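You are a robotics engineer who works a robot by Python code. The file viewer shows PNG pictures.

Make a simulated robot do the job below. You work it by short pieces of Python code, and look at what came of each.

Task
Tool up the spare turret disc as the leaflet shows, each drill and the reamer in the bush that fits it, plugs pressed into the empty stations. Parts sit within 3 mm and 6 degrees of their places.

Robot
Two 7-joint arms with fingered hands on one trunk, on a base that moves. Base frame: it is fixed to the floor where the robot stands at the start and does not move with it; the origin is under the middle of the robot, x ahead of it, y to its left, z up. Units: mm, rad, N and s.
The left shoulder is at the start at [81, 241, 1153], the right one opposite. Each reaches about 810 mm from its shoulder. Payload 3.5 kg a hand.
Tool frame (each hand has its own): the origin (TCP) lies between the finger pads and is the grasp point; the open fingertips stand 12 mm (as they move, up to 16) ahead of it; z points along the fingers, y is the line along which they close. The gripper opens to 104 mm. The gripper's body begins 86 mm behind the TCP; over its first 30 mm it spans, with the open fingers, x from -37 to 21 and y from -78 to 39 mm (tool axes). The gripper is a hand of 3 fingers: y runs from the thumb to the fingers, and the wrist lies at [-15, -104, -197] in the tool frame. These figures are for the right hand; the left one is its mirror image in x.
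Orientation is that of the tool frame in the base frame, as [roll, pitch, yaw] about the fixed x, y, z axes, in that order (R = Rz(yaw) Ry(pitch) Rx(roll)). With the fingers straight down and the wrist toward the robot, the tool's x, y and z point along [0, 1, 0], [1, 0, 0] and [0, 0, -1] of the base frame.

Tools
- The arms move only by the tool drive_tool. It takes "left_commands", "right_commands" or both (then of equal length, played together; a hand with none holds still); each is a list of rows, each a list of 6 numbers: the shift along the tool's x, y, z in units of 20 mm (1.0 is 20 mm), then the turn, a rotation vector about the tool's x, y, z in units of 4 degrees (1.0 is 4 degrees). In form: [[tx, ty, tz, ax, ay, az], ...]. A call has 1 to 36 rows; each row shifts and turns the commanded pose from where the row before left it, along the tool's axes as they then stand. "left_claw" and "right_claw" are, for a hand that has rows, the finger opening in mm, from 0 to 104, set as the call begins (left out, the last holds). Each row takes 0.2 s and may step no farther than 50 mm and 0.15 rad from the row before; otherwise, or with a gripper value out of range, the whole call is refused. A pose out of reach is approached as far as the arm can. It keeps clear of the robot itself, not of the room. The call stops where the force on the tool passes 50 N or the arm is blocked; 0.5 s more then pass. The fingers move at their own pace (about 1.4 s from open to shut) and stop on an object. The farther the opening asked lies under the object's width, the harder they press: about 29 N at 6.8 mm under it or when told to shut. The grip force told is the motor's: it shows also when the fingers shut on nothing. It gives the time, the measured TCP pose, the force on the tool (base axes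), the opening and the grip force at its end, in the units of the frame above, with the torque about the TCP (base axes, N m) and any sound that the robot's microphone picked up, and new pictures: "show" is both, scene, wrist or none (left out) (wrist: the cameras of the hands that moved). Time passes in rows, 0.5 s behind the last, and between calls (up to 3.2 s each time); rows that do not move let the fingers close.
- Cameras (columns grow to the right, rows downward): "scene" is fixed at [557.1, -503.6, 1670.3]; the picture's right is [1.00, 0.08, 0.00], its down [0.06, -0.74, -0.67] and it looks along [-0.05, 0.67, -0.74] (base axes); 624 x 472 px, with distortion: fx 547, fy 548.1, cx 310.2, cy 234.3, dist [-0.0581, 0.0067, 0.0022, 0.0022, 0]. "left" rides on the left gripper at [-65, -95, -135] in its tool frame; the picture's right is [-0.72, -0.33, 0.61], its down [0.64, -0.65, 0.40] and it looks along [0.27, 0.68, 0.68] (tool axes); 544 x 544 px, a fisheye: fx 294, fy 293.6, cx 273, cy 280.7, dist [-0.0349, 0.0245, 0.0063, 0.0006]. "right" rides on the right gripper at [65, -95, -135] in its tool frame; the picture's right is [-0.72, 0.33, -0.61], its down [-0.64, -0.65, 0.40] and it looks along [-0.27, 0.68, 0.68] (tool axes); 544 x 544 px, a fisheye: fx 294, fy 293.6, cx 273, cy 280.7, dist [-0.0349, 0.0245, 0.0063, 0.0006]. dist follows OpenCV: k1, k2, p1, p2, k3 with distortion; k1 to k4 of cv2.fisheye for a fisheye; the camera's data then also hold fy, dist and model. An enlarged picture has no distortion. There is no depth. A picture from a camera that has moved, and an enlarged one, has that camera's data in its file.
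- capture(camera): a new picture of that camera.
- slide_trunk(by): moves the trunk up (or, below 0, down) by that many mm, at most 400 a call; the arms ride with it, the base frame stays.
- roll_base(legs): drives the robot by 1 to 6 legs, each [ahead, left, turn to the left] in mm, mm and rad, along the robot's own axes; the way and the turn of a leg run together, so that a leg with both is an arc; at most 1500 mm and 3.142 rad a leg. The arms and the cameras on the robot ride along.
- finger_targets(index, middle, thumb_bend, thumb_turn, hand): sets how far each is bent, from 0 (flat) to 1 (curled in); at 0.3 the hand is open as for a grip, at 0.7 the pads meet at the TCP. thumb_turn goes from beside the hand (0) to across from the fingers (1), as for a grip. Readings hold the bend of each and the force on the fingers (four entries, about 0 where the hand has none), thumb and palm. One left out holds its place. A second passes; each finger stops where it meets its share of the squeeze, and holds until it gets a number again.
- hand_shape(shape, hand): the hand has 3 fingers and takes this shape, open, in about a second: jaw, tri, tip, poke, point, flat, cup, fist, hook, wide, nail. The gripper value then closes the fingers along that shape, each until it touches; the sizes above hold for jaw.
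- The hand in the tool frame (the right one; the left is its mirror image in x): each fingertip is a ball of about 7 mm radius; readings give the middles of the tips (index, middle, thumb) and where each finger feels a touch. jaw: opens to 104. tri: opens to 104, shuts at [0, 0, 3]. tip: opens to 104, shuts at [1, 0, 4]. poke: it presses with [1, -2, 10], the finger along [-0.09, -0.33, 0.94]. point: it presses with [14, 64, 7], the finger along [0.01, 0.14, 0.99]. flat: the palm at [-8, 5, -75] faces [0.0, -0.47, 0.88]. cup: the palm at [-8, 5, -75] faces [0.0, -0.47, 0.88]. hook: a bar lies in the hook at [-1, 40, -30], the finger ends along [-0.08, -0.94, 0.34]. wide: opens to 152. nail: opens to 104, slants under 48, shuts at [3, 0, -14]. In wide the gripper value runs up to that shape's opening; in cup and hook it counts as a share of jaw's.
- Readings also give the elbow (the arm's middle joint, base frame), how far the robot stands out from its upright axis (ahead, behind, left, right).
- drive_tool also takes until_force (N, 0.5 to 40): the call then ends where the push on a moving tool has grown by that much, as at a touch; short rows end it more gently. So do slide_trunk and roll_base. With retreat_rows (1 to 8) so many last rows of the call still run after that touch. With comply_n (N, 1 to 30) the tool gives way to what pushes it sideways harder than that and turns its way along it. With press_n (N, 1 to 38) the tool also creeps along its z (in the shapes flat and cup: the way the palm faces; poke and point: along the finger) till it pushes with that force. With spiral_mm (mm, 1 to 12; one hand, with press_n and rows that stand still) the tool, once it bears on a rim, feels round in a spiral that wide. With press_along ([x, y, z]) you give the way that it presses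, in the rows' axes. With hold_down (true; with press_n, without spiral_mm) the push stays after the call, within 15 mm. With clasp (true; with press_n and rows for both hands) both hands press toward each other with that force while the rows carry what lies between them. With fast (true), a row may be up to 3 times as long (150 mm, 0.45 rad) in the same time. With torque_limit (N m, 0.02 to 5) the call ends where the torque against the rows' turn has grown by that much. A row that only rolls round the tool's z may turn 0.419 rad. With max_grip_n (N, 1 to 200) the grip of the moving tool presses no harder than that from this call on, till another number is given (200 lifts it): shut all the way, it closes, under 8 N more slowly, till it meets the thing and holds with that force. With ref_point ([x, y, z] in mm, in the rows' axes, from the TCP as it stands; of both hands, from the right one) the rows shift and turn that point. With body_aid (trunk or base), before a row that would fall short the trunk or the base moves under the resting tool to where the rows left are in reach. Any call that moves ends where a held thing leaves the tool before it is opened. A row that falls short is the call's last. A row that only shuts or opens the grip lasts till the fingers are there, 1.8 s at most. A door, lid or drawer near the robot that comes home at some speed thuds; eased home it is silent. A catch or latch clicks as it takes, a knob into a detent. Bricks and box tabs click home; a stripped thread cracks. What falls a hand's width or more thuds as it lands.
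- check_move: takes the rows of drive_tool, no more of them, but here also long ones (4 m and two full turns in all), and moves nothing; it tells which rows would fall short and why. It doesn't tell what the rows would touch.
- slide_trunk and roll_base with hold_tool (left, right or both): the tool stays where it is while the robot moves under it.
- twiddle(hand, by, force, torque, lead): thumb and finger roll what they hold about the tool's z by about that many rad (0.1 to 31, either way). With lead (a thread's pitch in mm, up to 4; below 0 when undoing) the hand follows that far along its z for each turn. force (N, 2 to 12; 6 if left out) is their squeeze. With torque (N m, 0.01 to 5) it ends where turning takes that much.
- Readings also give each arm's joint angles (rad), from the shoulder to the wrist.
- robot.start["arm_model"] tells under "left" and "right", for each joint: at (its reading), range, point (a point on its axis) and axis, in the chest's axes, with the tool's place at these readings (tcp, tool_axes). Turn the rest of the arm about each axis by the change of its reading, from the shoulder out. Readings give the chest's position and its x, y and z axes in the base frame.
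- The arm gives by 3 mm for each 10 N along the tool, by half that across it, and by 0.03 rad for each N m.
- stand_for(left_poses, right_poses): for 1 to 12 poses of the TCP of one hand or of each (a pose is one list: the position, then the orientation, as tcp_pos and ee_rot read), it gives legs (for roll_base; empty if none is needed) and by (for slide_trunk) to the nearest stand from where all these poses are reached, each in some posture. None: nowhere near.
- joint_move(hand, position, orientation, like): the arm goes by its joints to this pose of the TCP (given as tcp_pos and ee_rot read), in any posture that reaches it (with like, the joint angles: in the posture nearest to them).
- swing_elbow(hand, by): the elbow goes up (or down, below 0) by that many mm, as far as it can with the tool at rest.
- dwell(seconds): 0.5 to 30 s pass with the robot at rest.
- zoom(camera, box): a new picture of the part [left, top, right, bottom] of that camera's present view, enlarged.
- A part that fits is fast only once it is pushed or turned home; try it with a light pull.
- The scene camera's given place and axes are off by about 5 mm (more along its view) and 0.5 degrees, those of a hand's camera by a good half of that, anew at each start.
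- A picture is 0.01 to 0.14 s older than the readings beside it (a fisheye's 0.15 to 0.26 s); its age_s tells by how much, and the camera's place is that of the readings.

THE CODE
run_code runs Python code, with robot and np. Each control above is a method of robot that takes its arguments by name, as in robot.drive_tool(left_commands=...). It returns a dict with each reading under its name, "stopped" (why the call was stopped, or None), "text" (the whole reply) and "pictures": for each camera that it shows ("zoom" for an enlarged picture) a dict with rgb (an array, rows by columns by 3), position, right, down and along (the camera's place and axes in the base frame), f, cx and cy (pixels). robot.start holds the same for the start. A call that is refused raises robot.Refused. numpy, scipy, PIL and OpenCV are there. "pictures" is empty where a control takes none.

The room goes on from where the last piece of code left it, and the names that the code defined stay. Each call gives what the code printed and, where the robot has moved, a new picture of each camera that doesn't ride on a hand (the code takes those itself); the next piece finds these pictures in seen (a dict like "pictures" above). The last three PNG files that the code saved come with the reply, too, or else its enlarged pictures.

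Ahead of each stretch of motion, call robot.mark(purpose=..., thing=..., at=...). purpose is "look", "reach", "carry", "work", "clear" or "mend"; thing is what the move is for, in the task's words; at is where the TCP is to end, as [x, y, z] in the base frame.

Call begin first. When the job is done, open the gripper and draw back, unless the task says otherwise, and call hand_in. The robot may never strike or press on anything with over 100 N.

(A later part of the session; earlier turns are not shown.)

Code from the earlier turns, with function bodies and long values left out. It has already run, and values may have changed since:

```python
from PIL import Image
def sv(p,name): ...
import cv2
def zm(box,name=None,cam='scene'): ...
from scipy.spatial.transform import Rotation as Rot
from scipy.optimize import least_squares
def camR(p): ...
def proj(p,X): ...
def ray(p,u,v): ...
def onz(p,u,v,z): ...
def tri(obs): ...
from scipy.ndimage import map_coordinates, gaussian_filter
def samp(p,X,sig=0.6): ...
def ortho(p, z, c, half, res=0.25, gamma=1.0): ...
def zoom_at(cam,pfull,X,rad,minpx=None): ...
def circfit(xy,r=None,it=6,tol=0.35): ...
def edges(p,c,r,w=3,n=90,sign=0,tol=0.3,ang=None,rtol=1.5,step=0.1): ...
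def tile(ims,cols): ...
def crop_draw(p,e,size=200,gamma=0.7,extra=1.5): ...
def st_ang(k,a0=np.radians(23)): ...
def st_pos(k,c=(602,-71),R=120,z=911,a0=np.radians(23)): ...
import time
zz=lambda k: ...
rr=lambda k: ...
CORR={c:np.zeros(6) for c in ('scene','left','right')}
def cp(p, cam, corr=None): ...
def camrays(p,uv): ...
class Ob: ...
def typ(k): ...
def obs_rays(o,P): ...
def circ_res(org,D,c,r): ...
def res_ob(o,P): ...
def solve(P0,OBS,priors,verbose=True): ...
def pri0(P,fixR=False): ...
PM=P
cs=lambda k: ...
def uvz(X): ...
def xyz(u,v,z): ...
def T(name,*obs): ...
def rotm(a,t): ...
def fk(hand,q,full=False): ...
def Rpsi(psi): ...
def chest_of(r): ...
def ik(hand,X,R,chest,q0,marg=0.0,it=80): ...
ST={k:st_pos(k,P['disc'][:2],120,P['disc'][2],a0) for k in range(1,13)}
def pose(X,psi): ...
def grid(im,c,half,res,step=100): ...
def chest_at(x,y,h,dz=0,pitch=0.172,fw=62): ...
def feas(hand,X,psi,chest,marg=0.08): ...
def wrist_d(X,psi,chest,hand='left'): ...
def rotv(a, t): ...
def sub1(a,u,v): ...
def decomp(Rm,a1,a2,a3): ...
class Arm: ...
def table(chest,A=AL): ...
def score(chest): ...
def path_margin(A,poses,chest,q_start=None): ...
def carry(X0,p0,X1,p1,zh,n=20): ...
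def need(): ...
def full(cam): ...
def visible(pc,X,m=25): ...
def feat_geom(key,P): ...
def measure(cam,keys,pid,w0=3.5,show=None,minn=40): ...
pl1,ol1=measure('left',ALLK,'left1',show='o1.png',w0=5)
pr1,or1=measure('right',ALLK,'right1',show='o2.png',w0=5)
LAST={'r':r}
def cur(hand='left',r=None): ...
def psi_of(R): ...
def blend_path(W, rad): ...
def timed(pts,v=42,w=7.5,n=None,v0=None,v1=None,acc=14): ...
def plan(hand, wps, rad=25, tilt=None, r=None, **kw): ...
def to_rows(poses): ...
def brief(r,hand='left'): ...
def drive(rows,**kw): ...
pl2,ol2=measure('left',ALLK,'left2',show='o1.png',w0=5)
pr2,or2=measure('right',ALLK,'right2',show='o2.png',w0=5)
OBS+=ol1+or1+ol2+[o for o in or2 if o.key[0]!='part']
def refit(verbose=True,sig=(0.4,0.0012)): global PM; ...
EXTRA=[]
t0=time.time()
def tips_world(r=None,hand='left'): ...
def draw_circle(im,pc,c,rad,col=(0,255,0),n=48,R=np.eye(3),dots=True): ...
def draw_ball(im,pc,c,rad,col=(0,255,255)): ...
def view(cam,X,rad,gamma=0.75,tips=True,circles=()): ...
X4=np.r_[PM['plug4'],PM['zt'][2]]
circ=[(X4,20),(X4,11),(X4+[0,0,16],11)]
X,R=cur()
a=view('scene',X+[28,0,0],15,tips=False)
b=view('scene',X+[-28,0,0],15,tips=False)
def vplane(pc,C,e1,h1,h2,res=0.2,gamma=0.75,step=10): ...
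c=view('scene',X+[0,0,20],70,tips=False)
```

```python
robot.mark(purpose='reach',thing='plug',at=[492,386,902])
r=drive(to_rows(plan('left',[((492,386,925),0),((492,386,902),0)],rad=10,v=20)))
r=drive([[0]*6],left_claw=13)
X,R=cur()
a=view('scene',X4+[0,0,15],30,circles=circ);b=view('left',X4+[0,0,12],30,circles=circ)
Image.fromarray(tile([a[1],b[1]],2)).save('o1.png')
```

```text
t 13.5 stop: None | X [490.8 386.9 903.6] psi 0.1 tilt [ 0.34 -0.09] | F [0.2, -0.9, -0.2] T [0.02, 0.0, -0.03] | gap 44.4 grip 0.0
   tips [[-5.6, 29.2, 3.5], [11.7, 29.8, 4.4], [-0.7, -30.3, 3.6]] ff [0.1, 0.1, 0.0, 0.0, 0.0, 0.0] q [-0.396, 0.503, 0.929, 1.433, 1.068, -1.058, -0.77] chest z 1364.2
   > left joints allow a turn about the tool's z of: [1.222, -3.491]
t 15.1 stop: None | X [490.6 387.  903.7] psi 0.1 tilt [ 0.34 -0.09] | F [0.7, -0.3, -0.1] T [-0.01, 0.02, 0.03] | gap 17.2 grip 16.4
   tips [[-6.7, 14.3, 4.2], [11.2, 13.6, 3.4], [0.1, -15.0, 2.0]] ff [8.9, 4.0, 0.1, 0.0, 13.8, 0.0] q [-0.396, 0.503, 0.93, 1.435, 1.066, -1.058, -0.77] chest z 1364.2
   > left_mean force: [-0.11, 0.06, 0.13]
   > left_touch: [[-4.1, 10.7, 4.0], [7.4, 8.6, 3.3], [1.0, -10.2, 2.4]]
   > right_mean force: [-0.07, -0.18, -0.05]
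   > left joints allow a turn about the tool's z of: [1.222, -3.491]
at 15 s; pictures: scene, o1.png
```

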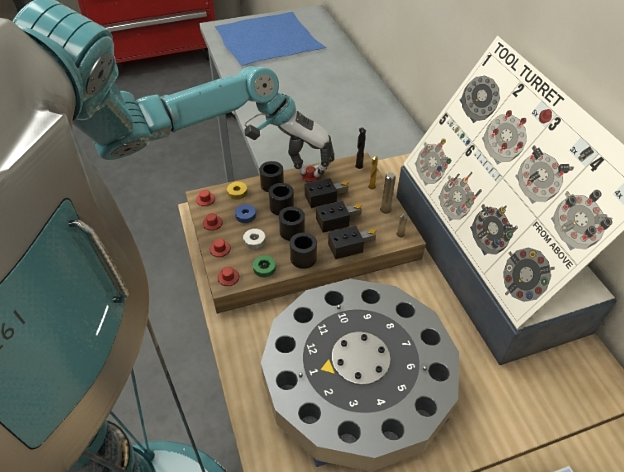

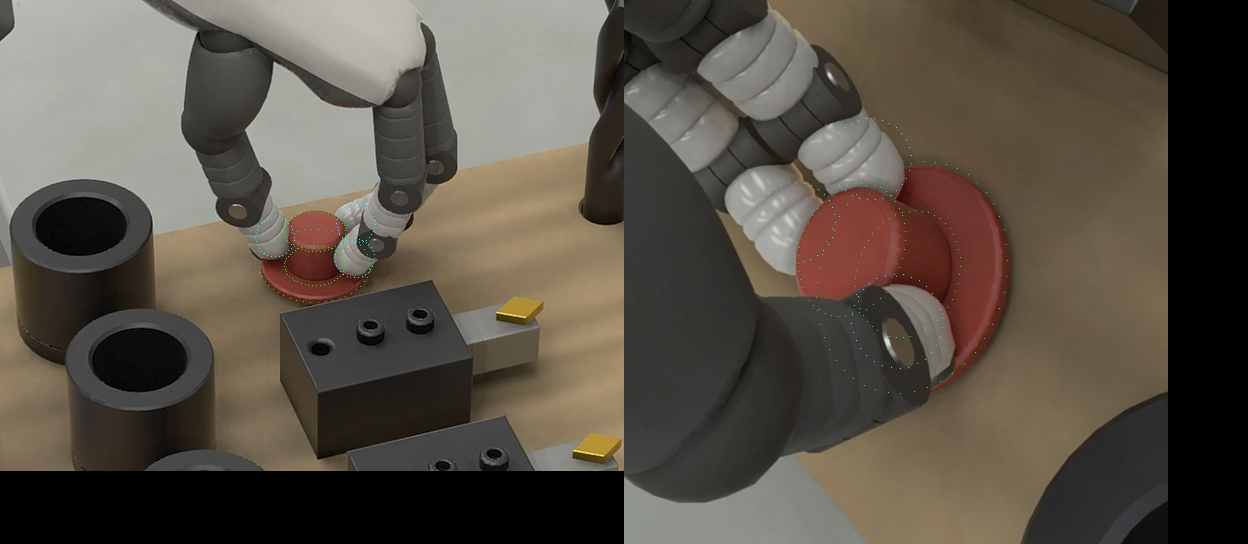

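```python
CMD={'X':np.array([491.0,387.1,903.3]),'R':Rot.from_rotvec(np.radians([0.25,0.0,0])).as_matrix()@Rpsi(0.05)}
_cur=cur
def plan(hand,wps,rad=25,tilt=None,start=None,**kw):
    X,R=(CMD['X'],CMD['R']) if (hand=='left' and start is None) else (start if start is not None else cur(hand))
    p0=psi_of(R);p0+=360*np.round((kw.pop('psi0',wps[0][1])-p0)/360)
    K=timed(blend_path([np.r_[X,p0]]+[np.r_[w[0],w[1]] for w in wps],rad),**kw)
    e0=Rot.from_matrix(R@Rpsi(p0).T).as_rotvec();e1=np.zeros(3) if tilt is None else (e0 if isinstance(tilt,str) else np.array(tilt,float))
    N=len(K)-1;return [(K[i,:3],Rot.from_rotvec(e0+(e1-e0)*i/N).as_matrix()@Rpsi(K[i,3])) for i in range(N+1)]
def drive(rows,gain=0.25,**kw):
    r=robot.drive_tool(left_commands=rows,**kw);LAST['r']=r
    X,R=CMD['X'].copy(),CMD['R'].copy()
    for w in rows: X=X+R@np.array(w[:3])*20;R=R@Rot.from_rotvec(np.radians(np.array(w[3:])*4)).as_matrix()
    Xm,Rm=cur();e=Rot.from_matrix(Rm@R.T).as_rotvec()
    print('   read-cmd',Xm-X,np.degrees(e))
    if r['stopped'] or any(k in kw for k in('press_n','comply_n','spiral_mm')) or np.linalg.norm(Xm-X)>4: g=1.0
    else: g=gain if np.abs(np.array(rows)).sum()>0 else 0
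    CMD['X']=X+g*(Xm-X);CMD['R']=Rot.from_rotvec(g*e).as_matrix()@R;brief(r);return r
def tcp_for(Xp,psi,off=(2.2,0,0)): return np.array(Xp,float)-Rpsi(psi)@np.array(off,float)
S7=tcp_for(ST[7],-22)
robot.mark(purpose='carry',thing='plug',at=list(S7+[0,0,18]))
X=CMD['X']
rows=to_rows(plan('left',[((X[0],X[1],995),0),((S7[0],S7[1],995),-22),((S7[0],S7[1],975),-22)],rad=[(50,50),(50,20)]))
print(len(rows),robot.check_move(left_commands=rows)['text'])
r=drive(rows,left_claw=8)
X,R=cur()
V=[view(c,X+[0,0,-25],40,tips=False,circles=[(ST[7],16.5)]) for c in('scene','right','left')]
Image.fromarray(tile([v[1] for v in V],3)).save('o1.png')
```

```text
17 every row is in reach
left fingertips at the last pose, as now bent (base frame): [[721.0, -35.0, 970.0], [727.0, -18.0, 971.0], [697.0, -17.0, 972.0]]
   read-cmd [-1.02 -2.4   0.2 ] [ 0.43  0.3  -0.22]
t 19.0 stop: None | X [710.2 -25.1 975.2] psi -22.2 tilt [0.43 0.29] | F [0.0, -0.8, 0.5] T [-0.05, -0.03, -0.01] | gap 12.9 grip 21.4
   tips [[-8.4, 13.8, 3.5], [10.7, 12.1, 3.2], [-0.4, -14.7, 1.7]] ff [11.8, 7.7, 0.1, 0.0, 18.6, 0.0] q [0.346, 0.33, -0.091, 1.653, 0.396, -1.288, -0.056] chest z 1364.7
   > left_touch: [[-5.2, 10.5, 4.7], [7.5, 9.1, 3.5], [0.4, -10.2, 2.9]]
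   > left joints allow a turn about the tool's z of: [1.745, -2.443]
at 19 s; pictures: scene, o1.png
```

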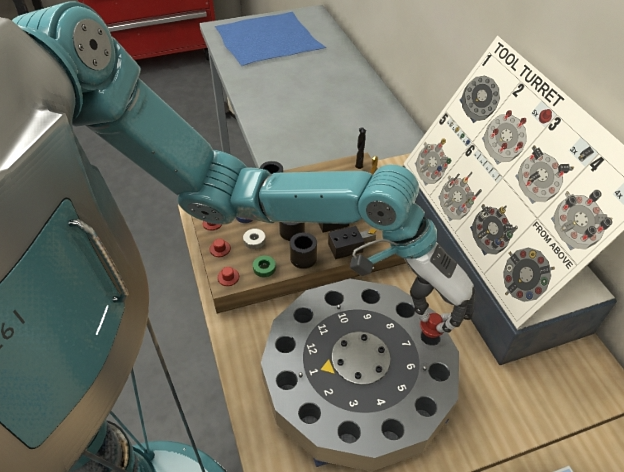

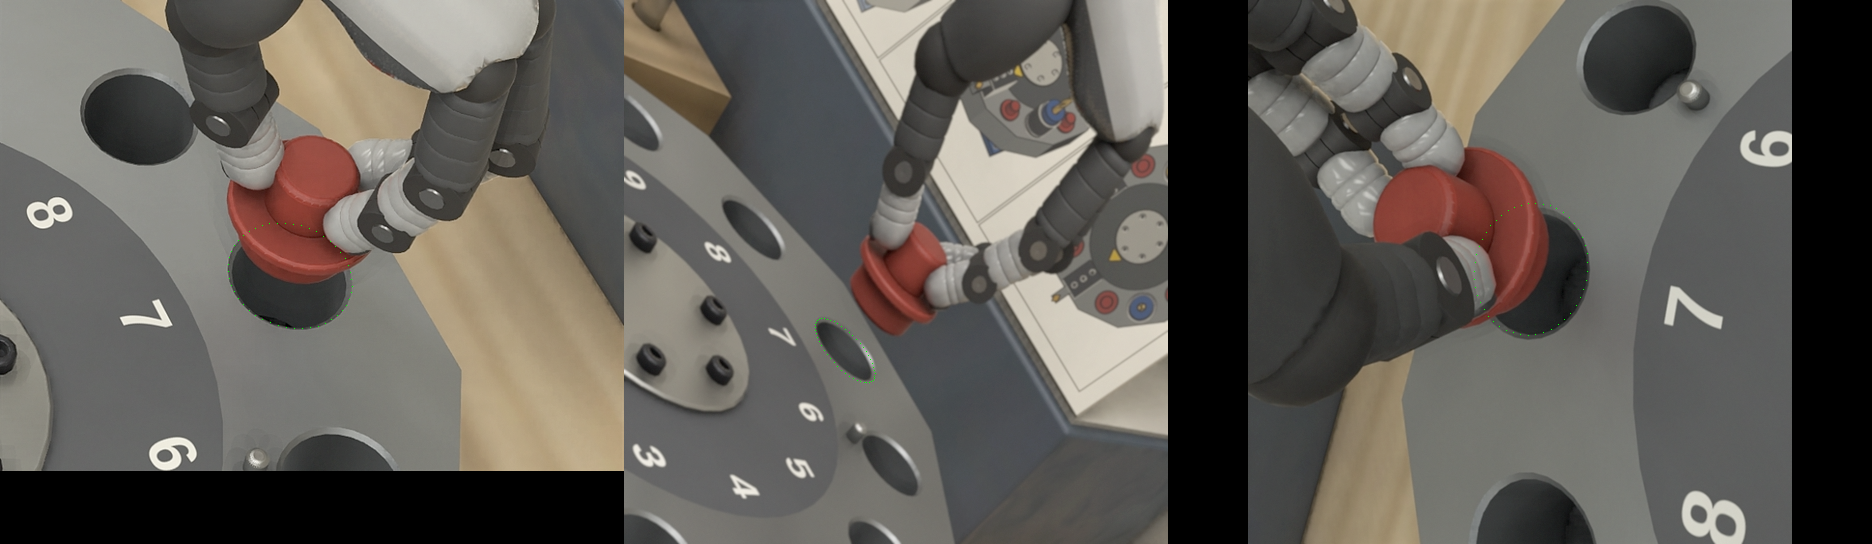

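```python
from matplotlib.path import Path as MPath
```

```text
Traceback (most recent call last):
  File "code34", line 2, in <module>
    from matplotlib.path import Path as MPath
ModuleNotFoundError: No module named 'matplotlib'
at 19 s; pictures: none, as the robot has not moved
```

```python
def seg_occl(Pw,o,caps):
    # points hidden behind capsules (a,b,r)
    hid=np.zeros(len(Pw),bool);D=Pw-o;L=np.linalg.norm(D,axis=1);D=D/L[:,None]
    for a,b,r_ in caps:
        n=max(2,int(np.linalg.norm(b-a)/(0.4*r_))+1)
        for c in np.linspace(a,b,n):
            t=np.minimum(D@(c-o),L);hid|=np.linalg.norm(o+D*t[:,None]-c,axis=1)<r_
    return hid
def hand_caps(r=None,X=None,R=None):
    r=LAST['r'] if r is None else r
    if X is None:X,R=cur('left',r)
    T=np.array(r['left_fingertips']);caps=[]
    for i,t in enumerate(T):
        g=abs(t[1])
        if i<2:
            s=-1 if i==0 else 1;pts=[t,np.array([t[0]+s*1,g+10,-13]),np.array([t[0]+s*4,max(g+14,36),-36]),np.array([t[0]+s*8,32,-85])];rs=[9,10.5,12]
        else: pts=[t,np.array([0,-g-11,-17]),np.array([0,-max(g+14,38),-50]),np.array([0,-32,-90])];rs=[9.5,12,18]
        for a,b,q in zip(pts[:-1],pts[1:],rs):caps.append((X+R@a,X+R@b,q))
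    return caps
def rev_points(prof,oc,n=72,rims=None,ds=1.5):
    # prof: [(r,z)] outline of a solid, top to bottom; oc: camera in the object's frame
    prof=np.array(prof,float);A=np.linspace(0,2*np.pi,n,endpoint=False);Pm=[];Tm=[]
    for i,(r_,z) in enumerate(prof):
        if r_<0.5 or (rims is not None and i not in rims):continue
        Pm.append(np.c_[r_*np.cos(A),r_*np.sin(A),np.full(n,z)]);Tm.append(np.c_[-np.sin(A),np.cos(A),0*A])
    az=np.arctan2(oc[1],oc[0]);dh=np.hypot(oc[0],oc[1])
    for (r1,z1),(r2,z2) in zip(prof[:-1],prof[1:]):
        if abs(r1-r2)<1e-6 and z1-z2>2 and dh>r1+1:
            zs=np.arange(z2+ds/2,z1,ds)
            for s in(-1,1):
                a=az+s*np.arccos(r1/dh);Pm.append(np.c_[np.full(len(zs),r1*np.cos(a)),np.full(len(zs),r1*np.sin(a)),zs]);Tm.append(np.tile([0,0,1.],(len(zs),1)))
    return np.concatenate(Pm),np.concatenate(Tm)
def in_poly(rz,poly):
    x,y=rz[...,0],rz[...,1];ins=np.zeros(x.shape,bool);poly=np.array(poly,float)
    for (x1,y1),(x2,y2) in zip(poly,np.roll(poly,-1,0)):
        if y1!=y2: ins^=((y1>y)!=(y2>y))&(x<(x2-x1)*(y-y1)/(y2-y1)+x1)
    return ins
def rev_hidden(Pm,oc,prof,L=130,grow=0.08):
    D=oc-Pm;D/=np.linalg.norm(D,axis=1)[:,None];t=np.r_[np.arange(0.4,6,0.4),np.arange(6,L,1.2)];Q=Pm[:,None]+D[:,None]*t[None,:,None]
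    return in_poly(np.stack([np.hypot(Q[...,0],Q[...,1])+grow,Q[...,2]],-1),prof).any(1)
def find_edges(pc,Pw,Tw,wmm,thr=0.12,sign=None):
    uv=proj(pc,Pw);t=proj(pc,Pw+Tw*0.2)-uv;t/=np.linalg.norm(t,axis=1)[:,None]+1e-12;nn=np.c_[-t[:,1],t[:,0]]
    d=Pw-pc['position'];dist=np.linalg.norm(d,axis=1);n3=np.cross(d,Tw);n3/=np.linalg.norm(n3,axis=1)[:,None]+1e-12
    k=((proj(pc,Pw+n3*0.2)-uv)*nn).sum(1)/0.2      # px per mm along the normal (signed)
    if '_s' not in pc:pc['_s']=gaussian_filter(np.sqrt(pc['rgb'].astype(np.float32)+4),(0.7,0.7,0))
    s=np.linspace(-wmm,wmm,max(21,int(wmm*2/0.08)|1));I=0
    for off in(-1.5,0,1.5):
        Q=uv[:,None]+nn[:,None]*(s[None,:]*k[:,None])[...,None]+t[:,None]*off
        I=I+np.stack([map_coordinates(pc['_s'][...,c],[Q[...,1],Q[...,0]],order=1,cval=np.nan) for c in range(3)],-1)/3
    ok=np.isfinite(I).all((1,2));G=gaussian_filter(np.nan_to_num(np.gradient(I,axis=1)),(0,1.2,0))/(np.abs(k)*(s[1]-s[0]))[:,None,None];g=np.linalg.norm(G,axis=-1)
    pk=np.zeros_like(g,bool);pk[:,1:-1]=(g[:,1:-1]>g[:,:-2])&(g[:,1:-1]>=g[:,2:])&(g[:,1:-1]>thr)
    sc=np.where(pk,np.sqrt(np.minimum(g,1.5))*np.exp(-0.5*(s/(0.55*wmm))**2)[None],0);j=sc.argmax(1);ok&=sc.max(1)>0
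    q=uv+nn*(s[j]*k)[:,None]
    return ok,q,nn,k,g[np.arange(len(j)),j]
def rob(e,c): x=e/c;return np.sign(x)*np.sqrt(np.log1p(x*x))
def disc_points(pc,skip=()):
    d=PM['disc'];Pw=[];Tw=[];o=pc['position']
    def circ(c,r_,n):
        A=np.linspace(0,2*np.pi,n,endpoint=False);U=np.c_[np.cos(A),np.sin(A),0*A];return np.array(c)+r_*U,np.c_[-np.sin(A),np.cos(A),0*A],U
    a,b,_=circ(d[:3],PM['hr'][2],240);Pw.append(a);Tw.append(b)
    for k in range(1,13):
        if k in skip:continue
        a,b,U=circ(ST[k],PM['hr'][0],40);v=(o-ST[k])/np.linalg.norm(o-ST[k]);m=U@v>-0.1;Pw.append(a[m]);Tw.append(b[m])
        a,b,U=circ(ST[k]-[0,0,PM['hr'][1]],PM['hr'][0]-PM['hr'][1],40);m=U@v<-0.1;Pw.append(a[m]);Tw.append(b[m])
    return np.concatenate(Pw),np.concatenate(Tw)
X,R=cur()
Xp=X+R@np.array([2,0,0])
vv=[vplane(V[1][0],Xp,np.cross(V[1][0]['position']-Xp,[0,0,-1])/np.linalg.norm((V[1][0]['position']-Xp)[:2]),35,(915,995),0.125),vplane(V[0][0],Xp,np.cross(V[0][0]['position']-Xp,[0,0,-1])/np.linalg.norm((V[0][0]['position']-Xp)[:2]),35,(915,995),0.125)]
Image.fromarray(tile(vv,2)).save('o1.png')
```

```text
at 19 s; pictures: o1.png
```

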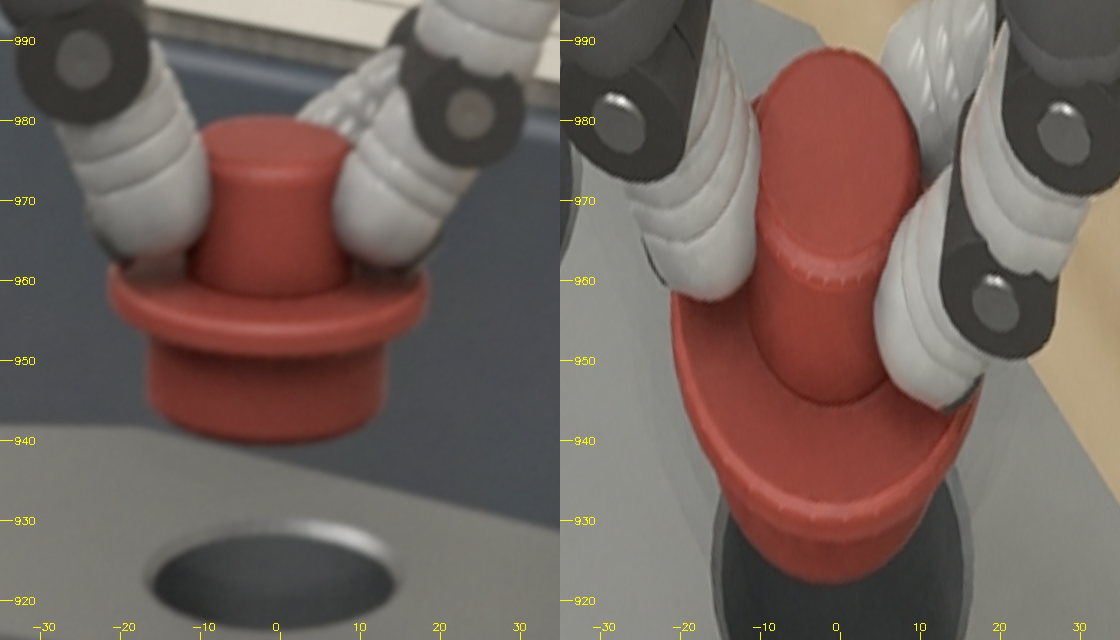

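```python
FILLED={}   # station -> list of (profile, z of its origin)
def static_hidden(Pw,o,skip=None):
    hid=np.zeros(len(Pw),bool)
    for k,caps in FILLED.items():
        hid|=seg_occl(Pw,o,caps)
    return hid
def shift_cam(pc,n,C):
    # rigid move of a camera: small turn n[3:] about point C, then shift n[:3]
    Rn=Rot.from_rotvec(n[3:]).as_matrix();q=dict(pc);q['position']=C+Rn@(pc['position']-C)+n[:3]
    for k in('right','down','along'):q[k]=Rn@np.array(pc[k])
    return q
def register(pcs,pts_fn,caps=(),sig=(1.0,0.003),ws=(3,1.5,0.8),quiet=False):
    C=np.array(pcs[0]['position']);n=np.zeros(6)
    for pc in pcs:
        if '_s' not in pc:pc['_s']=gaussian_filter(np.sqrt(pc['rgb'].astype(np.float32)+4),(0.7,0.7,0))
    Pw,Tw=pts_fn(pcs[0]);m=~(seg_occl(Pw,C,caps)|static_hidden(Pw,C))&((Pw-C)@np.array(pcs[0]['along'])>30);Pw,Tw=Pw[m],Tw[m]
    for w in ws:
        D=[]
        for pc in pcs:
            ok,q,nn,k,g=find_edges(shift_cam(pc,n,C),Pw,Tw,w,thr=0.15);D.append((pc,Pw[ok],q[ok],nn[ok],k[ok]))
        def e_(n):return np.concatenate([((proj(shift_cam(pc,n,C),p)-q)*nn).sum(1)/k for pc,p,q,nn,k in D if len(p)]+[np.zeros(0)])
        s=least_squares(lambda n:np.r_[rob(e_(n),w/5),n[:3]/sig[0],n[3:]/sig[1]],n,x_scale=[1,1,1,.003,.003,.003]);n=s.x
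    e=e_(n)
    if not quiet:print('   reg',n[:3],np.round(n[3:]*1000,1),'in',int((np.abs(e)<0.25).sum()),'/',len(e))
    return n,C
def fit_body(pcs,model,X0,R0,caps,ws=(3,2,1.2,0.7,0.5),prior=(4,0.06),yaw=False,draw=None,extra_hide=None,quiet=False):
    X=np.array(X0,float);R=R0.copy()
    for w in ws:
        D=[]
        for pc in pcs:
            oc=R.T@(pc['position']-X);Pm,Tm=model(oc);Pw=X+Pm@R.T
            m=~(seg_occl(Pw,pc['position'],caps)|static_hidden(Pw,pc['position']))
            if extra_hide is not None:m&=~extra_hide(Pw,pc['position'])
            Pm,Tm,Pw=Pm[m],Tm[m],Pw[m]
            if len(Pm)==0:continue
            ok,q,nn,k,g=find_edges(pc,Pw,Tm@R.T,w);D.append((pc,Pm[ok],q[ok],nn[ok],k[ok]))
        def e_(n):
            Rn=Rot.from_rotvec(n[3:]).as_matrix()@R
            return [((proj(pc,X+n[:3]+p@Rn.T)-q)*nn).sum(1)/k if len(p) else np.zeros(0) for pc,p,q,nn,k in D]
        def f(n):
            rv=Rot.from_matrix(Rot.from_rotvec(n[3:]).as_matrix()@R@R0.T).as_rotvec()
            return np.r_[rob(np.concatenate(e_(n)),max(w/4,0.2)),(X+n[:3]-X0)/prior[0],rv[:2]/prior[1],rv[2]/(prior[1] if yaw else 1e-3)]
        s=least_squares(f,np.zeros(6),x_scale=[1,1,1,.03,.03,.03]);E=e_(s.x);X=X+s.x[:3];R=Rot.from_rotvec(s.x[3:]).as_matrix()@R
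    if not quiet:print('   fit',X,'axis lean(deg)',np.degrees(R[:2,2]),'yaw %.2f'%np.degrees(np.arctan2(R[1,0],R[0,0])) if yaw else '',[(int((np.abs(e)<0.25).sum()),len(e)) for e in E])
    if draw:
        ims=[]
        for (pc,p,q,nn,k),e in zip(D,E):
            if len(p)==0:continue
            uv=proj(pc,X+p@R.T);c=(uv.min(0)+uv.max(0))/2;h=max((uv.max(0)-uv.min(0)).max()*0.75,40);S_=480;sc=S_/(2*h);M=np.array([[sc,0,S_/2-sc*c[0]],[0,sc,S_/2-sc*c[1]]])
            im=cv2.warpAffine((255*(pc['rgb']/255.)**0.7).astype(np.uint8),M,(S_,S_),flags=cv2.INTER_CUBIC)
            for a,ee in zip(uv@M[:,:2].T+M[:,2],e):cv2.circle(im,(int(round(a[0])),int(round(a[1]))),1,(0,255,0) if abs(ee)<0.25 else (255,0,255),-1)
            ims.append(im)
        Image.fromarray(tile(ims,3)).save(draw)
    return X,R
def rev_model(prof,rims=None,solid=None,n=60):
    solid=prof if solid is None else solid
    def f(oc):
        Pm,Tm=rev_points(prof,oc,n,rims);h=rev_hidden(Pm,oc,solid);return Pm[~h],Tm[~h]
    return f
PLUGP=[(0,19),(9.6,19),(10.6,18.5),(11,17.4),(11,3),(19.3,3),(20,2.3),(20,0.7),(19.3,0),(15,0),(15,-13),(14,-14),(0,-14)]
M_plug=rev_model(PLUGP,rims=[2,4,6,7,10])
def shots(X,rad,cams=('scene','right','left'),pts_fn=None,reg_c=None):
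    out={};caps=hand_caps()+HELD_CAPS()
    pts_fn=(lambda pc:disc_points(pc,skip=FILLED.keys())) if pts_fn is None else pts_fn
    for cam in cams:
        pf=cp(full(cam),cam);pz=cp(zoom_at(cam,pf,X,rad),cam)
        C0=PM['disc'][:3] if reg_c is None else reg_c
        if cam=='left': regs=[cp(zoom_at(cam,pf,X+(C0-X)*0.45,85),cam),pz]
        else: regs=[cp(zoom_at(cam,pf,C0,125),cam),pz]
        n,C=register(regs,pts_fn,caps,sig=(0.3,0.0005) if cam=='scene' else (1.0,0.003))
        out[cam]=shift_cam(pz,n,C);out[cam+'_n']=(n,C)
    return out
HELD_CAPS=lambda:[]
X,R=cur();X0=X+R@np.array([1.5,-1,17.5])
HELD_CAPS=lambda:[(X0+[0,0,-8],X0+[0,0,5],21)]
t0=time.time();SH=shots(X0,35)
Xo,Ro=fit_body([SH[c] for c in('scene','right','left')],M_plug,X0,np.eye(3),hand_caps(),draw='o1.png')
print('in tool',R.T@(Xo-X),'to hole',ST[7]-Xo,time.time()-t0)
```

```text
reg [-0.42 -0.66 -0.39] [ 0.7 -0.8  0.1] in 774 / 802
   reg [ 0.43  0.17 -0.75] [ 0.8  1.9 -1.2] in 691 / 906
   reg [ 0.44 -1.43  0.6 ] [ 3.8 -0.4  0.4] in 471 / 548
   fit [709.65 -23.28 957.87] axis lean(deg) [ 0.9  -1.15]  [(87, 102), (76, 100), (71, 97)]
in tool [ 1.39 -1.06 17.35] to hole [  2.4    2.62 -36.43] 16.653269052505493
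at 19 s; pictures: o1.png
```

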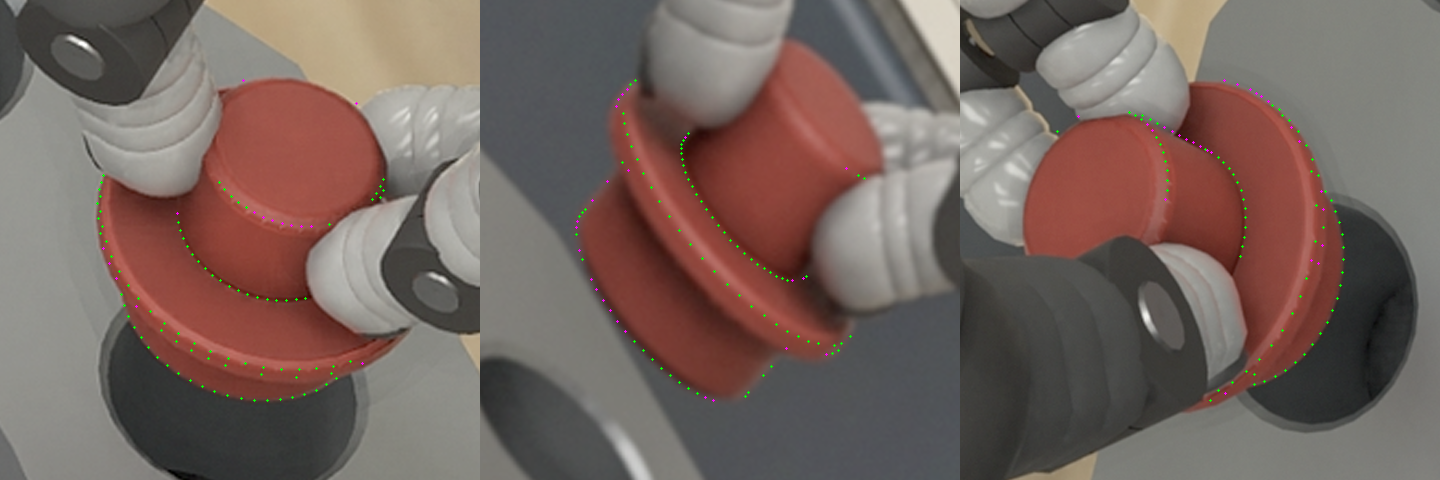

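```python
def align_rot(Ro,yaw_to=None):
    z=Ro[:,2];ax=np.cross(z,[0,0,1.]);Rc=Rot.from_rotvec(ax/max(np.linalg.norm(ax),1e-9)*np.arcsin(min(1,np.linalg.norm(ax)))).as_matrix()
    if yaw_to is not None:
        x=Rc@Ro[:,0];d=(yaw_to-np.arctan2(x[1],x[0])+np.pi)%(2*np.pi)-np.pi;Rc=rotm([0,0,1],d)@Rc
    return Rc
def insert_poses(Xo,Rc,target,zs,nal,Xt=None):
    # move the held part (origin Xo) over target within nal rows, at heights zs above target
    Xc,R0=CMD['X'],CMD['R'];off=(cur()[0] if Xt is None else Xt)-Xo;base=Xc-(Xo+off);rv=Rot.from_matrix(Rc).as_rotvec();poses=[(Xc,R0)]
    for i,z in enumerate(zs):
        f=min(1,(i+1)/nal);f=np.sin(f*np.pi/2);Rf=Rot.from_rotvec(rv*f).as_matrix();p=Xo+(target-Xo)*f;p[2]=target[2]+z
        poses.append((p+Rf@off+base,Rf@R0))
    return poses
Rc=align_rot(Ro)
robot.mark(purpose='carry',thing='plug',at=list(ST[7]+[-0.3,-1.5,17.4]))
ps=insert_poses(Xo,Rc,ST[7],[33,28,23,19,16,13,10,7,4,2,0,-1.5,-3],3)
r=drive(to_rows(ps),until_force=12)
X,R=cur();X0=X+R@np.array([1.39,-1.06,17.35]);print('depth left',X0-ST[7])
V=[view(c,ST[7]+[0,0,8],30,tips=False) for c in('scene','right','left')]
Image.fromarray(tile([v[1] for v in V],3)).save('o1.png')
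```

```text
read-cmd [ 0.51 -1.36  3.24] [-0.03 -0.14 -0.1 ]
t 22.0 stop: None | X [713.6 -21.7 938.9] psi -22.1 tilt [-1.07 -0.96] | F [-2.0, -2.6, 10.1] T [-0.01, -0.01, -0.03] | gap 12.8 grip 20.9
   tips [[-7.0, 13.3, 4.0], [10.8, 11.4, 3.0], [-1.4, -15.6, 2.8]] ff [13.4, 7.8, 0.1, 0.0, 20.6, 0.0] q [0.309, 0.319, -0.086, 1.555, 0.417, -1.14, -0.103] chest z 1366.7
   > left_touch: [[-5.2, 9.4, 4.6], [8.0, 7.7, 3.2], [-0.9, -10.8, 3.5]]
   > left joints allow a turn about the tool's z of: [1.396, -2.269]
   > heard: snap
depth left [1.39 0.33 0.08]
at 22 s; pictures: scene, o1.png
```

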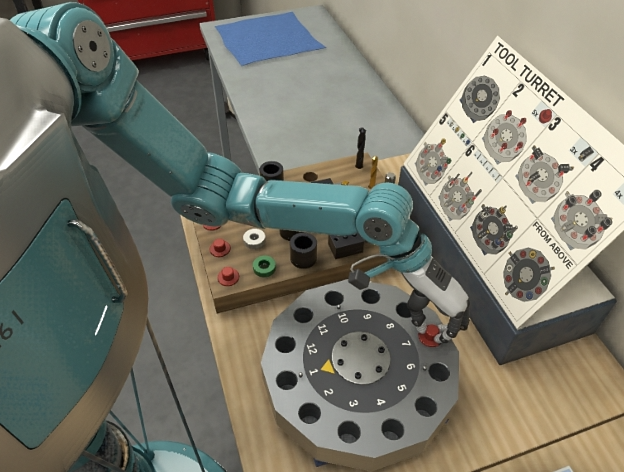

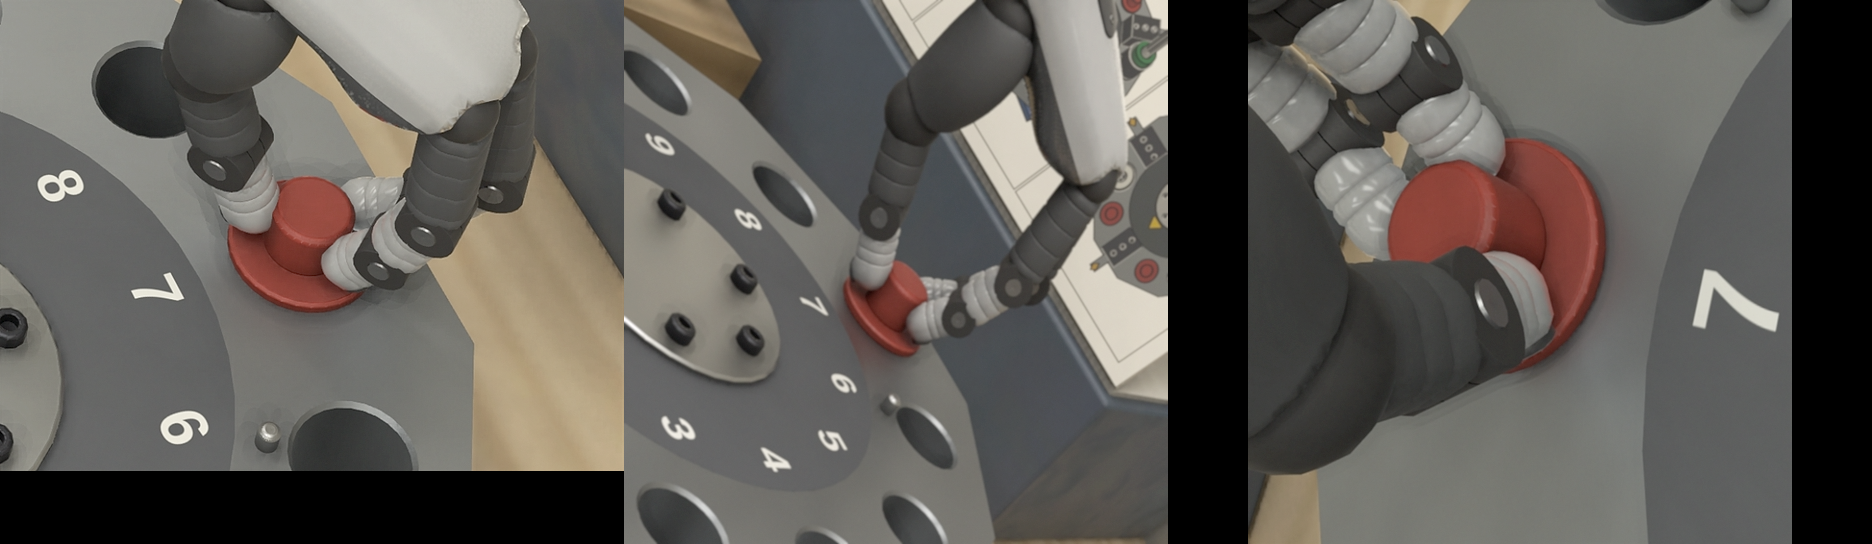

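```python
X0=ST[7].copy();SH=shots(X0,35,cams=('scene','right'))
Xo,Ro=fit_body([SH[c] for c in('scene','right')],M_plug,X0,np.eye(3),hand_caps(),draw='o1.png');print(Xo-ST[7])
def shift_rows(d,n=1):
    return [[float(x) for x in np.r_[CMD['R'].T@np.array(d,float)/20/n,0,0,0]]]*n
CMD['X'][2]=935.7
robot.mark(purpose='work',thing='plug',at=[713,-21,940.5])
r=drive(shift_rows([0,0,4.6],2)+[[0]*6]*2,gain=0)
```

```text
reg [-0.3  -0.63 -0.44] [ 0.6 -0.6  0.2] in 747 / 767
   reg [ 0.76  0.71 -0.03] [ 1.5  0.9 -0.4] in 723 / 939
   fit [712.05 -20.74 922.71] axis lean(deg) [-1.18 -1.66]  [(74, 101), (76, 92)]
[ 0.01 -0.07  1.28]
   read-cmd [-0.92 -0.52 -0.6 ] [ 0.09  0.16 -0.13]
t 22.9 stop: None | X [712.3 -21.2 939.7] psi -22.2 tilt [-0.96 -0.69] | F [0.5, -3.5, 0.1] T [-0.01, -0.04, 0.02] | gap 12.7 grip 18.8
   tips [[-7.0, 13.3, 4.0], [10.8, 11.4, 3.0], [-1.2, -15.2, 2.0]] ff [14.0, 8.5, 0.0, 0.1, 18.4, 0.0] q [0.309, 0.321, -0.086, 1.562, 0.417, -1.148, -0.099] chest z 1366.7
   > left_mean force: [0.75, -3.6, 0.63]
   > left_touch: [[-5.3, 8.5, 4.2], [7.3, 8.1, 2.8], [-1.2, -11.4, 3.6]]
   > right_mean force: [-0.05, -0.13, -0.3]
   > left joints allow a turn about the tool's z of: [1.571, -2.443]
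at 23 s; pictures: scene, o1.png
```

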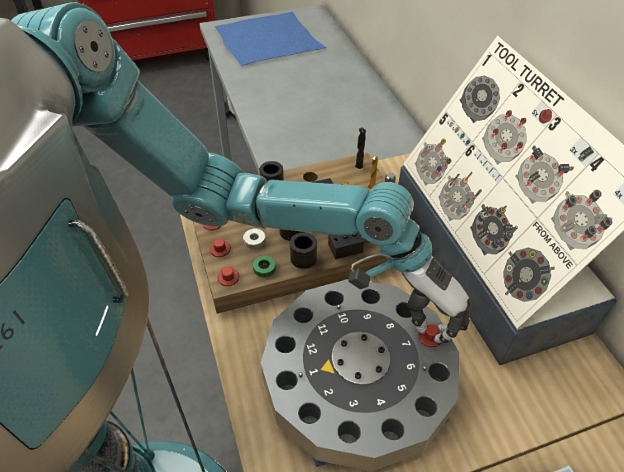

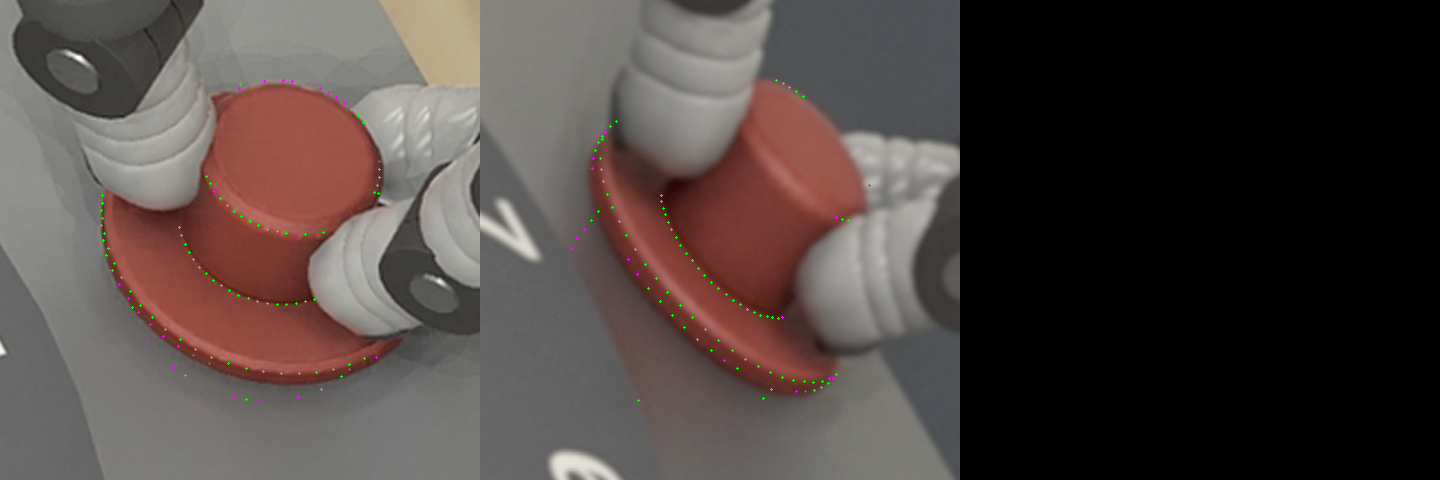

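```python
below=lambda z0:(lambda Pw,o:Pw[:,2]<z0)
X0=ST[7]+[0,0,0.6];SH=shots(X0,35)
Xo,Ro=fit_body([SH[c] for c in('scene','right','left')],M_plug,X0,np.eye(3),hand_caps(),ws=(1.5,1,0.6,0.5),draw='o1.png',extra_hide=below(ST[7][2]));print(Xo-ST[7])
def side(pc,C,h,zr,res=0.125,step=5):
    d=pc['position']-C;return vplane(pc,C,np.cross(d,[0,0,-1])/np.linalg.norm(d[:2]),h,zr,res,step=step)
Image.fromarray(tile([side(SH['right'],ST[7],30,(905,950),0.1),side(SH['left'],ST[7],30,(885,950),0.1)],2)).save('o2.png')
```

```text
reg [-0.31 -0.63 -0.44] [ 0.6 -0.6  0.2] in 742 / 765
   reg [ 0.61  0.52 -0.72] [1.5 0.4 0.4] in 690 / 926
   reg [ 0.2  -0.95 -0.92] [ 3.4 -1.  -1. ] in 369 / 422
   fit [712.09 -20.6  922.69] axis lean(deg) [-1.31 -1.66]  [(56, 73), (73, 81), (65, 76)]
[0.04 0.07 1.25]
at 23 s; pictures: o1.png, o2.png
```

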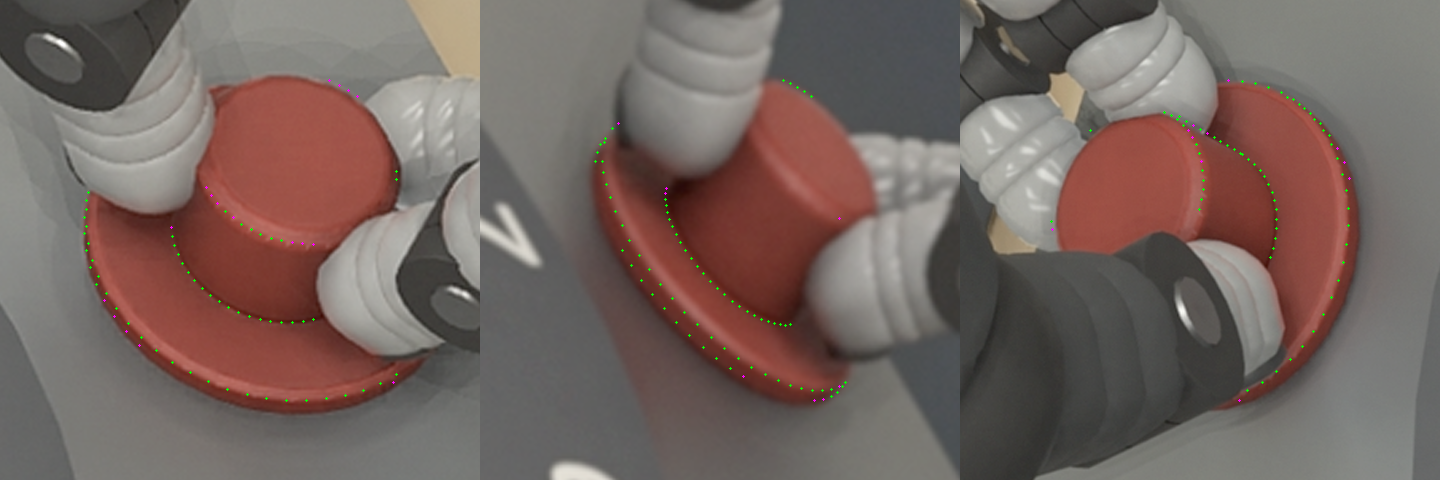

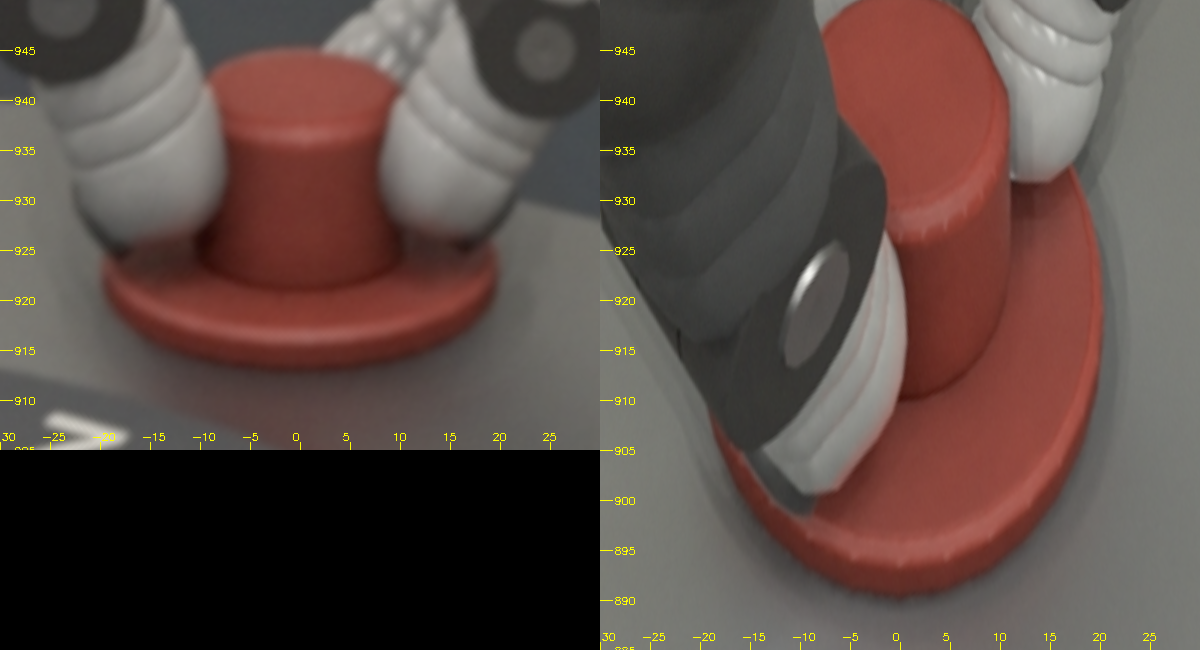

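```python
def rev_model2(solid,rims=(),fillets=(),cyls=(),n=72):
    # rims: (r,z); fillets: (rc,zc,rho,phi0,phi1) true outlines of rounded edges; cyls: (r,z0,z1) side outlines
    A=np.linspace(0,2*np.pi,n,endpoint=False);U=np.c_[np.cos(A),np.sin(A),0*A];Tn=np.c_[-np.sin(A),np.cos(A),0*A];ez=np.array([0,0,1.])
    def f(oc):
        Pm=[];Tm=[]
        for r_,z in rims:Pm.append(U*r_+ez*z);Tm.append(Tn)
        for rc,zc,rho,f0,f1 in fillets:
            C=U*rc+ez*zc;v=oc-C;ph=np.degrees(np.arctan(-(U*v).sum(1)/v[:,2]));m=(ph>=f0)&(ph<=f1);ph=np.radians(ph)
            Pm.append((C+rho*(U*np.cos(ph)[:,None]+ez*np.sin(ph)[:,None]))[m]);Tm.append(Tn[m])
        az=np.arctan2(oc[1],oc[0]);dh=np.hypot(oc[0],oc[1])
        for r_,z0,z1 in cyls:
            if dh<r_+1:continue
            zs=np.arange(min(z0,z1)+0.5,max(z0,z1),1.2)
            for s in(-1,1):
                a=az+s*np.arccos(r_/dh);Pm.append(np.c_[np.full(len(zs),r_*np.cos(a)),np.full(len(zs),r_*np.sin(a)),zs]);Tm.append(np.tile(ez,(len(zs),1)))
        Pm=np.concatenate(Pm);Tm=np.concatenate(Tm);h=rev_hidden(Pm,oc,solid,grow=0.15);return Pm[~h],Tm[~h]
    return f
def plug_model(tf=4,H=20,Lb=13,rk=11,rf=20,rb=14.9,pk=2,pf=1.2,pb=1.0):
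    solid=[(0,H),(rk-pk,H),(rk,H-pk),(rk,tf),(rf-pf,tf),(rf,tf-pf),(rf,pf),(rf-pf,0),(rb,0),(rb,-Lb+pb),(rb-pb,-Lb),(0,-Lb)]
    return rev_model2(solid,rims=[(rk,tf)],fillets=[(rk-pk,H-pk,pk,0,90),(rf-pf,tf-pf,pf,0,90),(rf-pf,pf,pf,-90,0),(rb-pb,-Lb+pb,pb,-90,0)],cyls=[(rk,tf,H-pk),(rb,0,-Lb+pb)])
M_plug=plug_model()
Xo,Ro=fit_body([SH[c] for c in('scene','right','left')],M_plug,ST[7],np.eye(3),hand_caps(),ws=(1.5,1,0.6,0.5),draw='o1.png',extra_hide=below(ST[7][2]));print(Xo-ST[7])
r=drive(shift_rows([0,0,2.2],1)+[[0]*6]*2,gain=0)
```

```text
fit [712.14 -20.62 921.67] axis lean(deg) [-1.27 -1.99]  [(62, 73), (57, 64), (44, 65)]
[0.1  0.04 0.24]
   read-cmd [-1.32 -1.02 -2.5 ] [ 0.03  0.31 -0.25]
t 23.6 stop: None | X [711.9 -21.7 940. ] psi -22.3 tilt [-1.03 -0.54] | F [1.5, -5.7, -3.3] T [0.01, -0.04, -0.03] | gap 13.1 grip 21.5
   tips [[-4.2, 14.7, 3.9], [10.1, 11.9, 3.2], [-0.8, -14.1, 2.7]] ff [20.2, 13.8, 0.1, 0.0, 20.1, 0.0] q [0.307, 0.321, -0.086, 1.564, 0.419, -1.15, -0.099] chest z 1366.7
   > left_mean force: [1.4, -5.15, -3.43]
   > left_touch: [[-2.9, 9.4, 4.0], [8.0, 8.7, 5.4], [1.0, -10.5, 2.6]]
   > right_mean force: [0.12, -0.06, -0.02]
   > left joints allow a turn about the tool's z of: [1.571, -2.443]
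at 24 s; pictures: scene, o1.png
```

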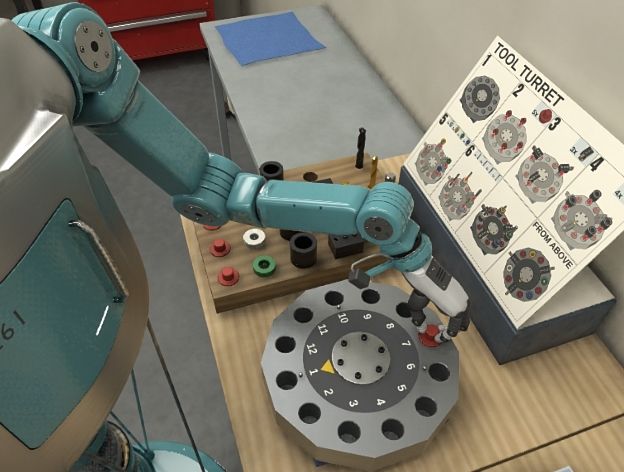

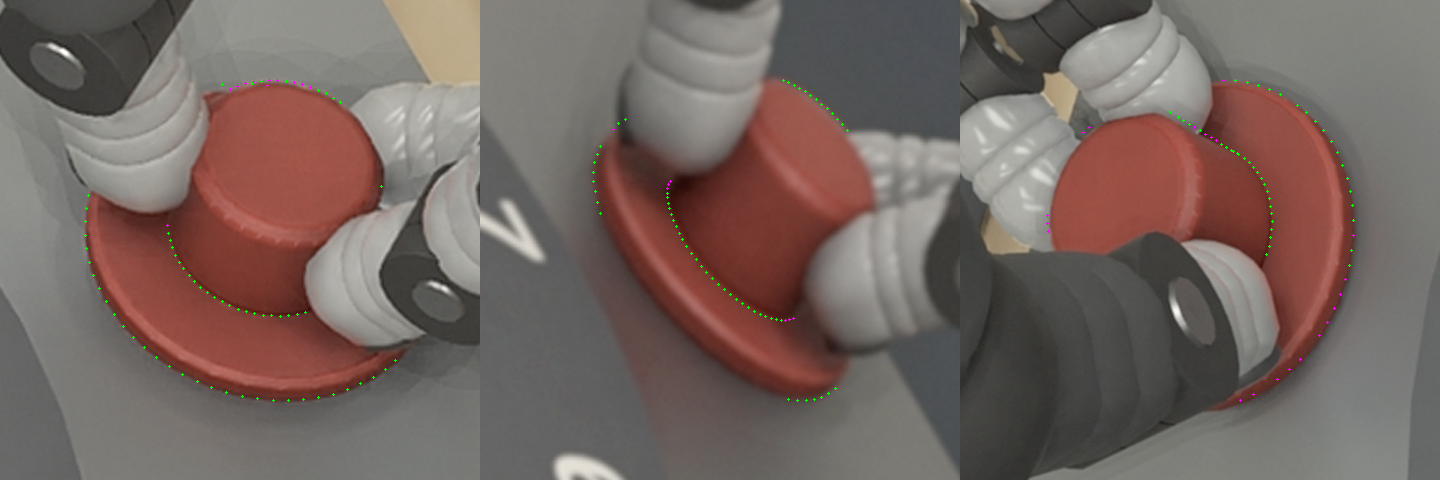

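```python
GOFF=np.array([2.0,-1.5,0])
def goto_pick(Xp,psi,z,zh,claw,thing,first_open=True,rad0=(30,40),rad1=(50,45),via=None,psi0=None,lift_psi=None,check=True,**kw):
    T=tcp_for([Xp[0],Xp[1],z],psi,GOFF);X=CMD['X'];p0=psi_of(CMD['R']) if psi0 is None else psi0
    zh0,zh1=(zh,zh) if np.isscalar(zh) else zh
    wps=[((X[0],X[1],zh0),p0)]+([] if via is None else via)+[((T[0],T[1],zh1),psi),(T,psi)]
    rad=[rad0]+[60]*(0 if via is None else len(via))+[rad1]
    rows=([[0]*6] if first_open else [])+to_rows(plan('left',wps,rad=rad,psi0=p0,**kw))
    c=robot.check_move(left_commands=rows)['text'].split('\n')[0];print(len(rows),c)
    if not c.startswith('every row'):raise Exception('not in reach')
    robot.mark(purpose='reach',thing=thing,at=[float(t) for t in T])
    return drive(rows,left_claw=claw)
FILLED[7]=[(ST[7]+[0,0,2],ST[7]+[0,0,10],21)]
HELD_CAPS=lambda:[]
CMD['X']=np.array([713.0,-20.9,942.0])
r=goto_pick(PM['plug3']+[0.8,0.4],-45,904,(985,975),40,'plug')
X3=np.r_[PM['plug3'],884.4]
V=[view(c,X3+[0,0,12],30,tips=False) for c in('scene','left')]
Image.fromarray(tile([v[1] for v in V]+[full('left')['rgb']],3)).save('o1.png')
```

```text
19 every row is in reach
   read-cmd [-0.56  2.48 -1.1 ] [ 0.15 -0.1   0.03]
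t 29.3 stop: None | X [276.8 300.1 902.9] psi -45.0 tilt [ 0.15 -0.1 ] | F [0.2, -0.5, 0.5] T [0.01, 0.01, 0.01] | gap 39.3 grip 0.1
   tips [[-6.3, 28.0, 4.1], [10.8, 26.8, 4.3], [0.7, -28.1, 2.4]] ff [0.0, 0.0, 0.0, 0.0, 0.0, 0.0] q [-0.826, 0.222, 1.096, 1.656, 1.501, -1.457, -1.698] chest z 1366.2
   > left joints allow a turn about the tool's z of: [2.618, -0.873]
at 29 s; pictures: scene, o1.png
```

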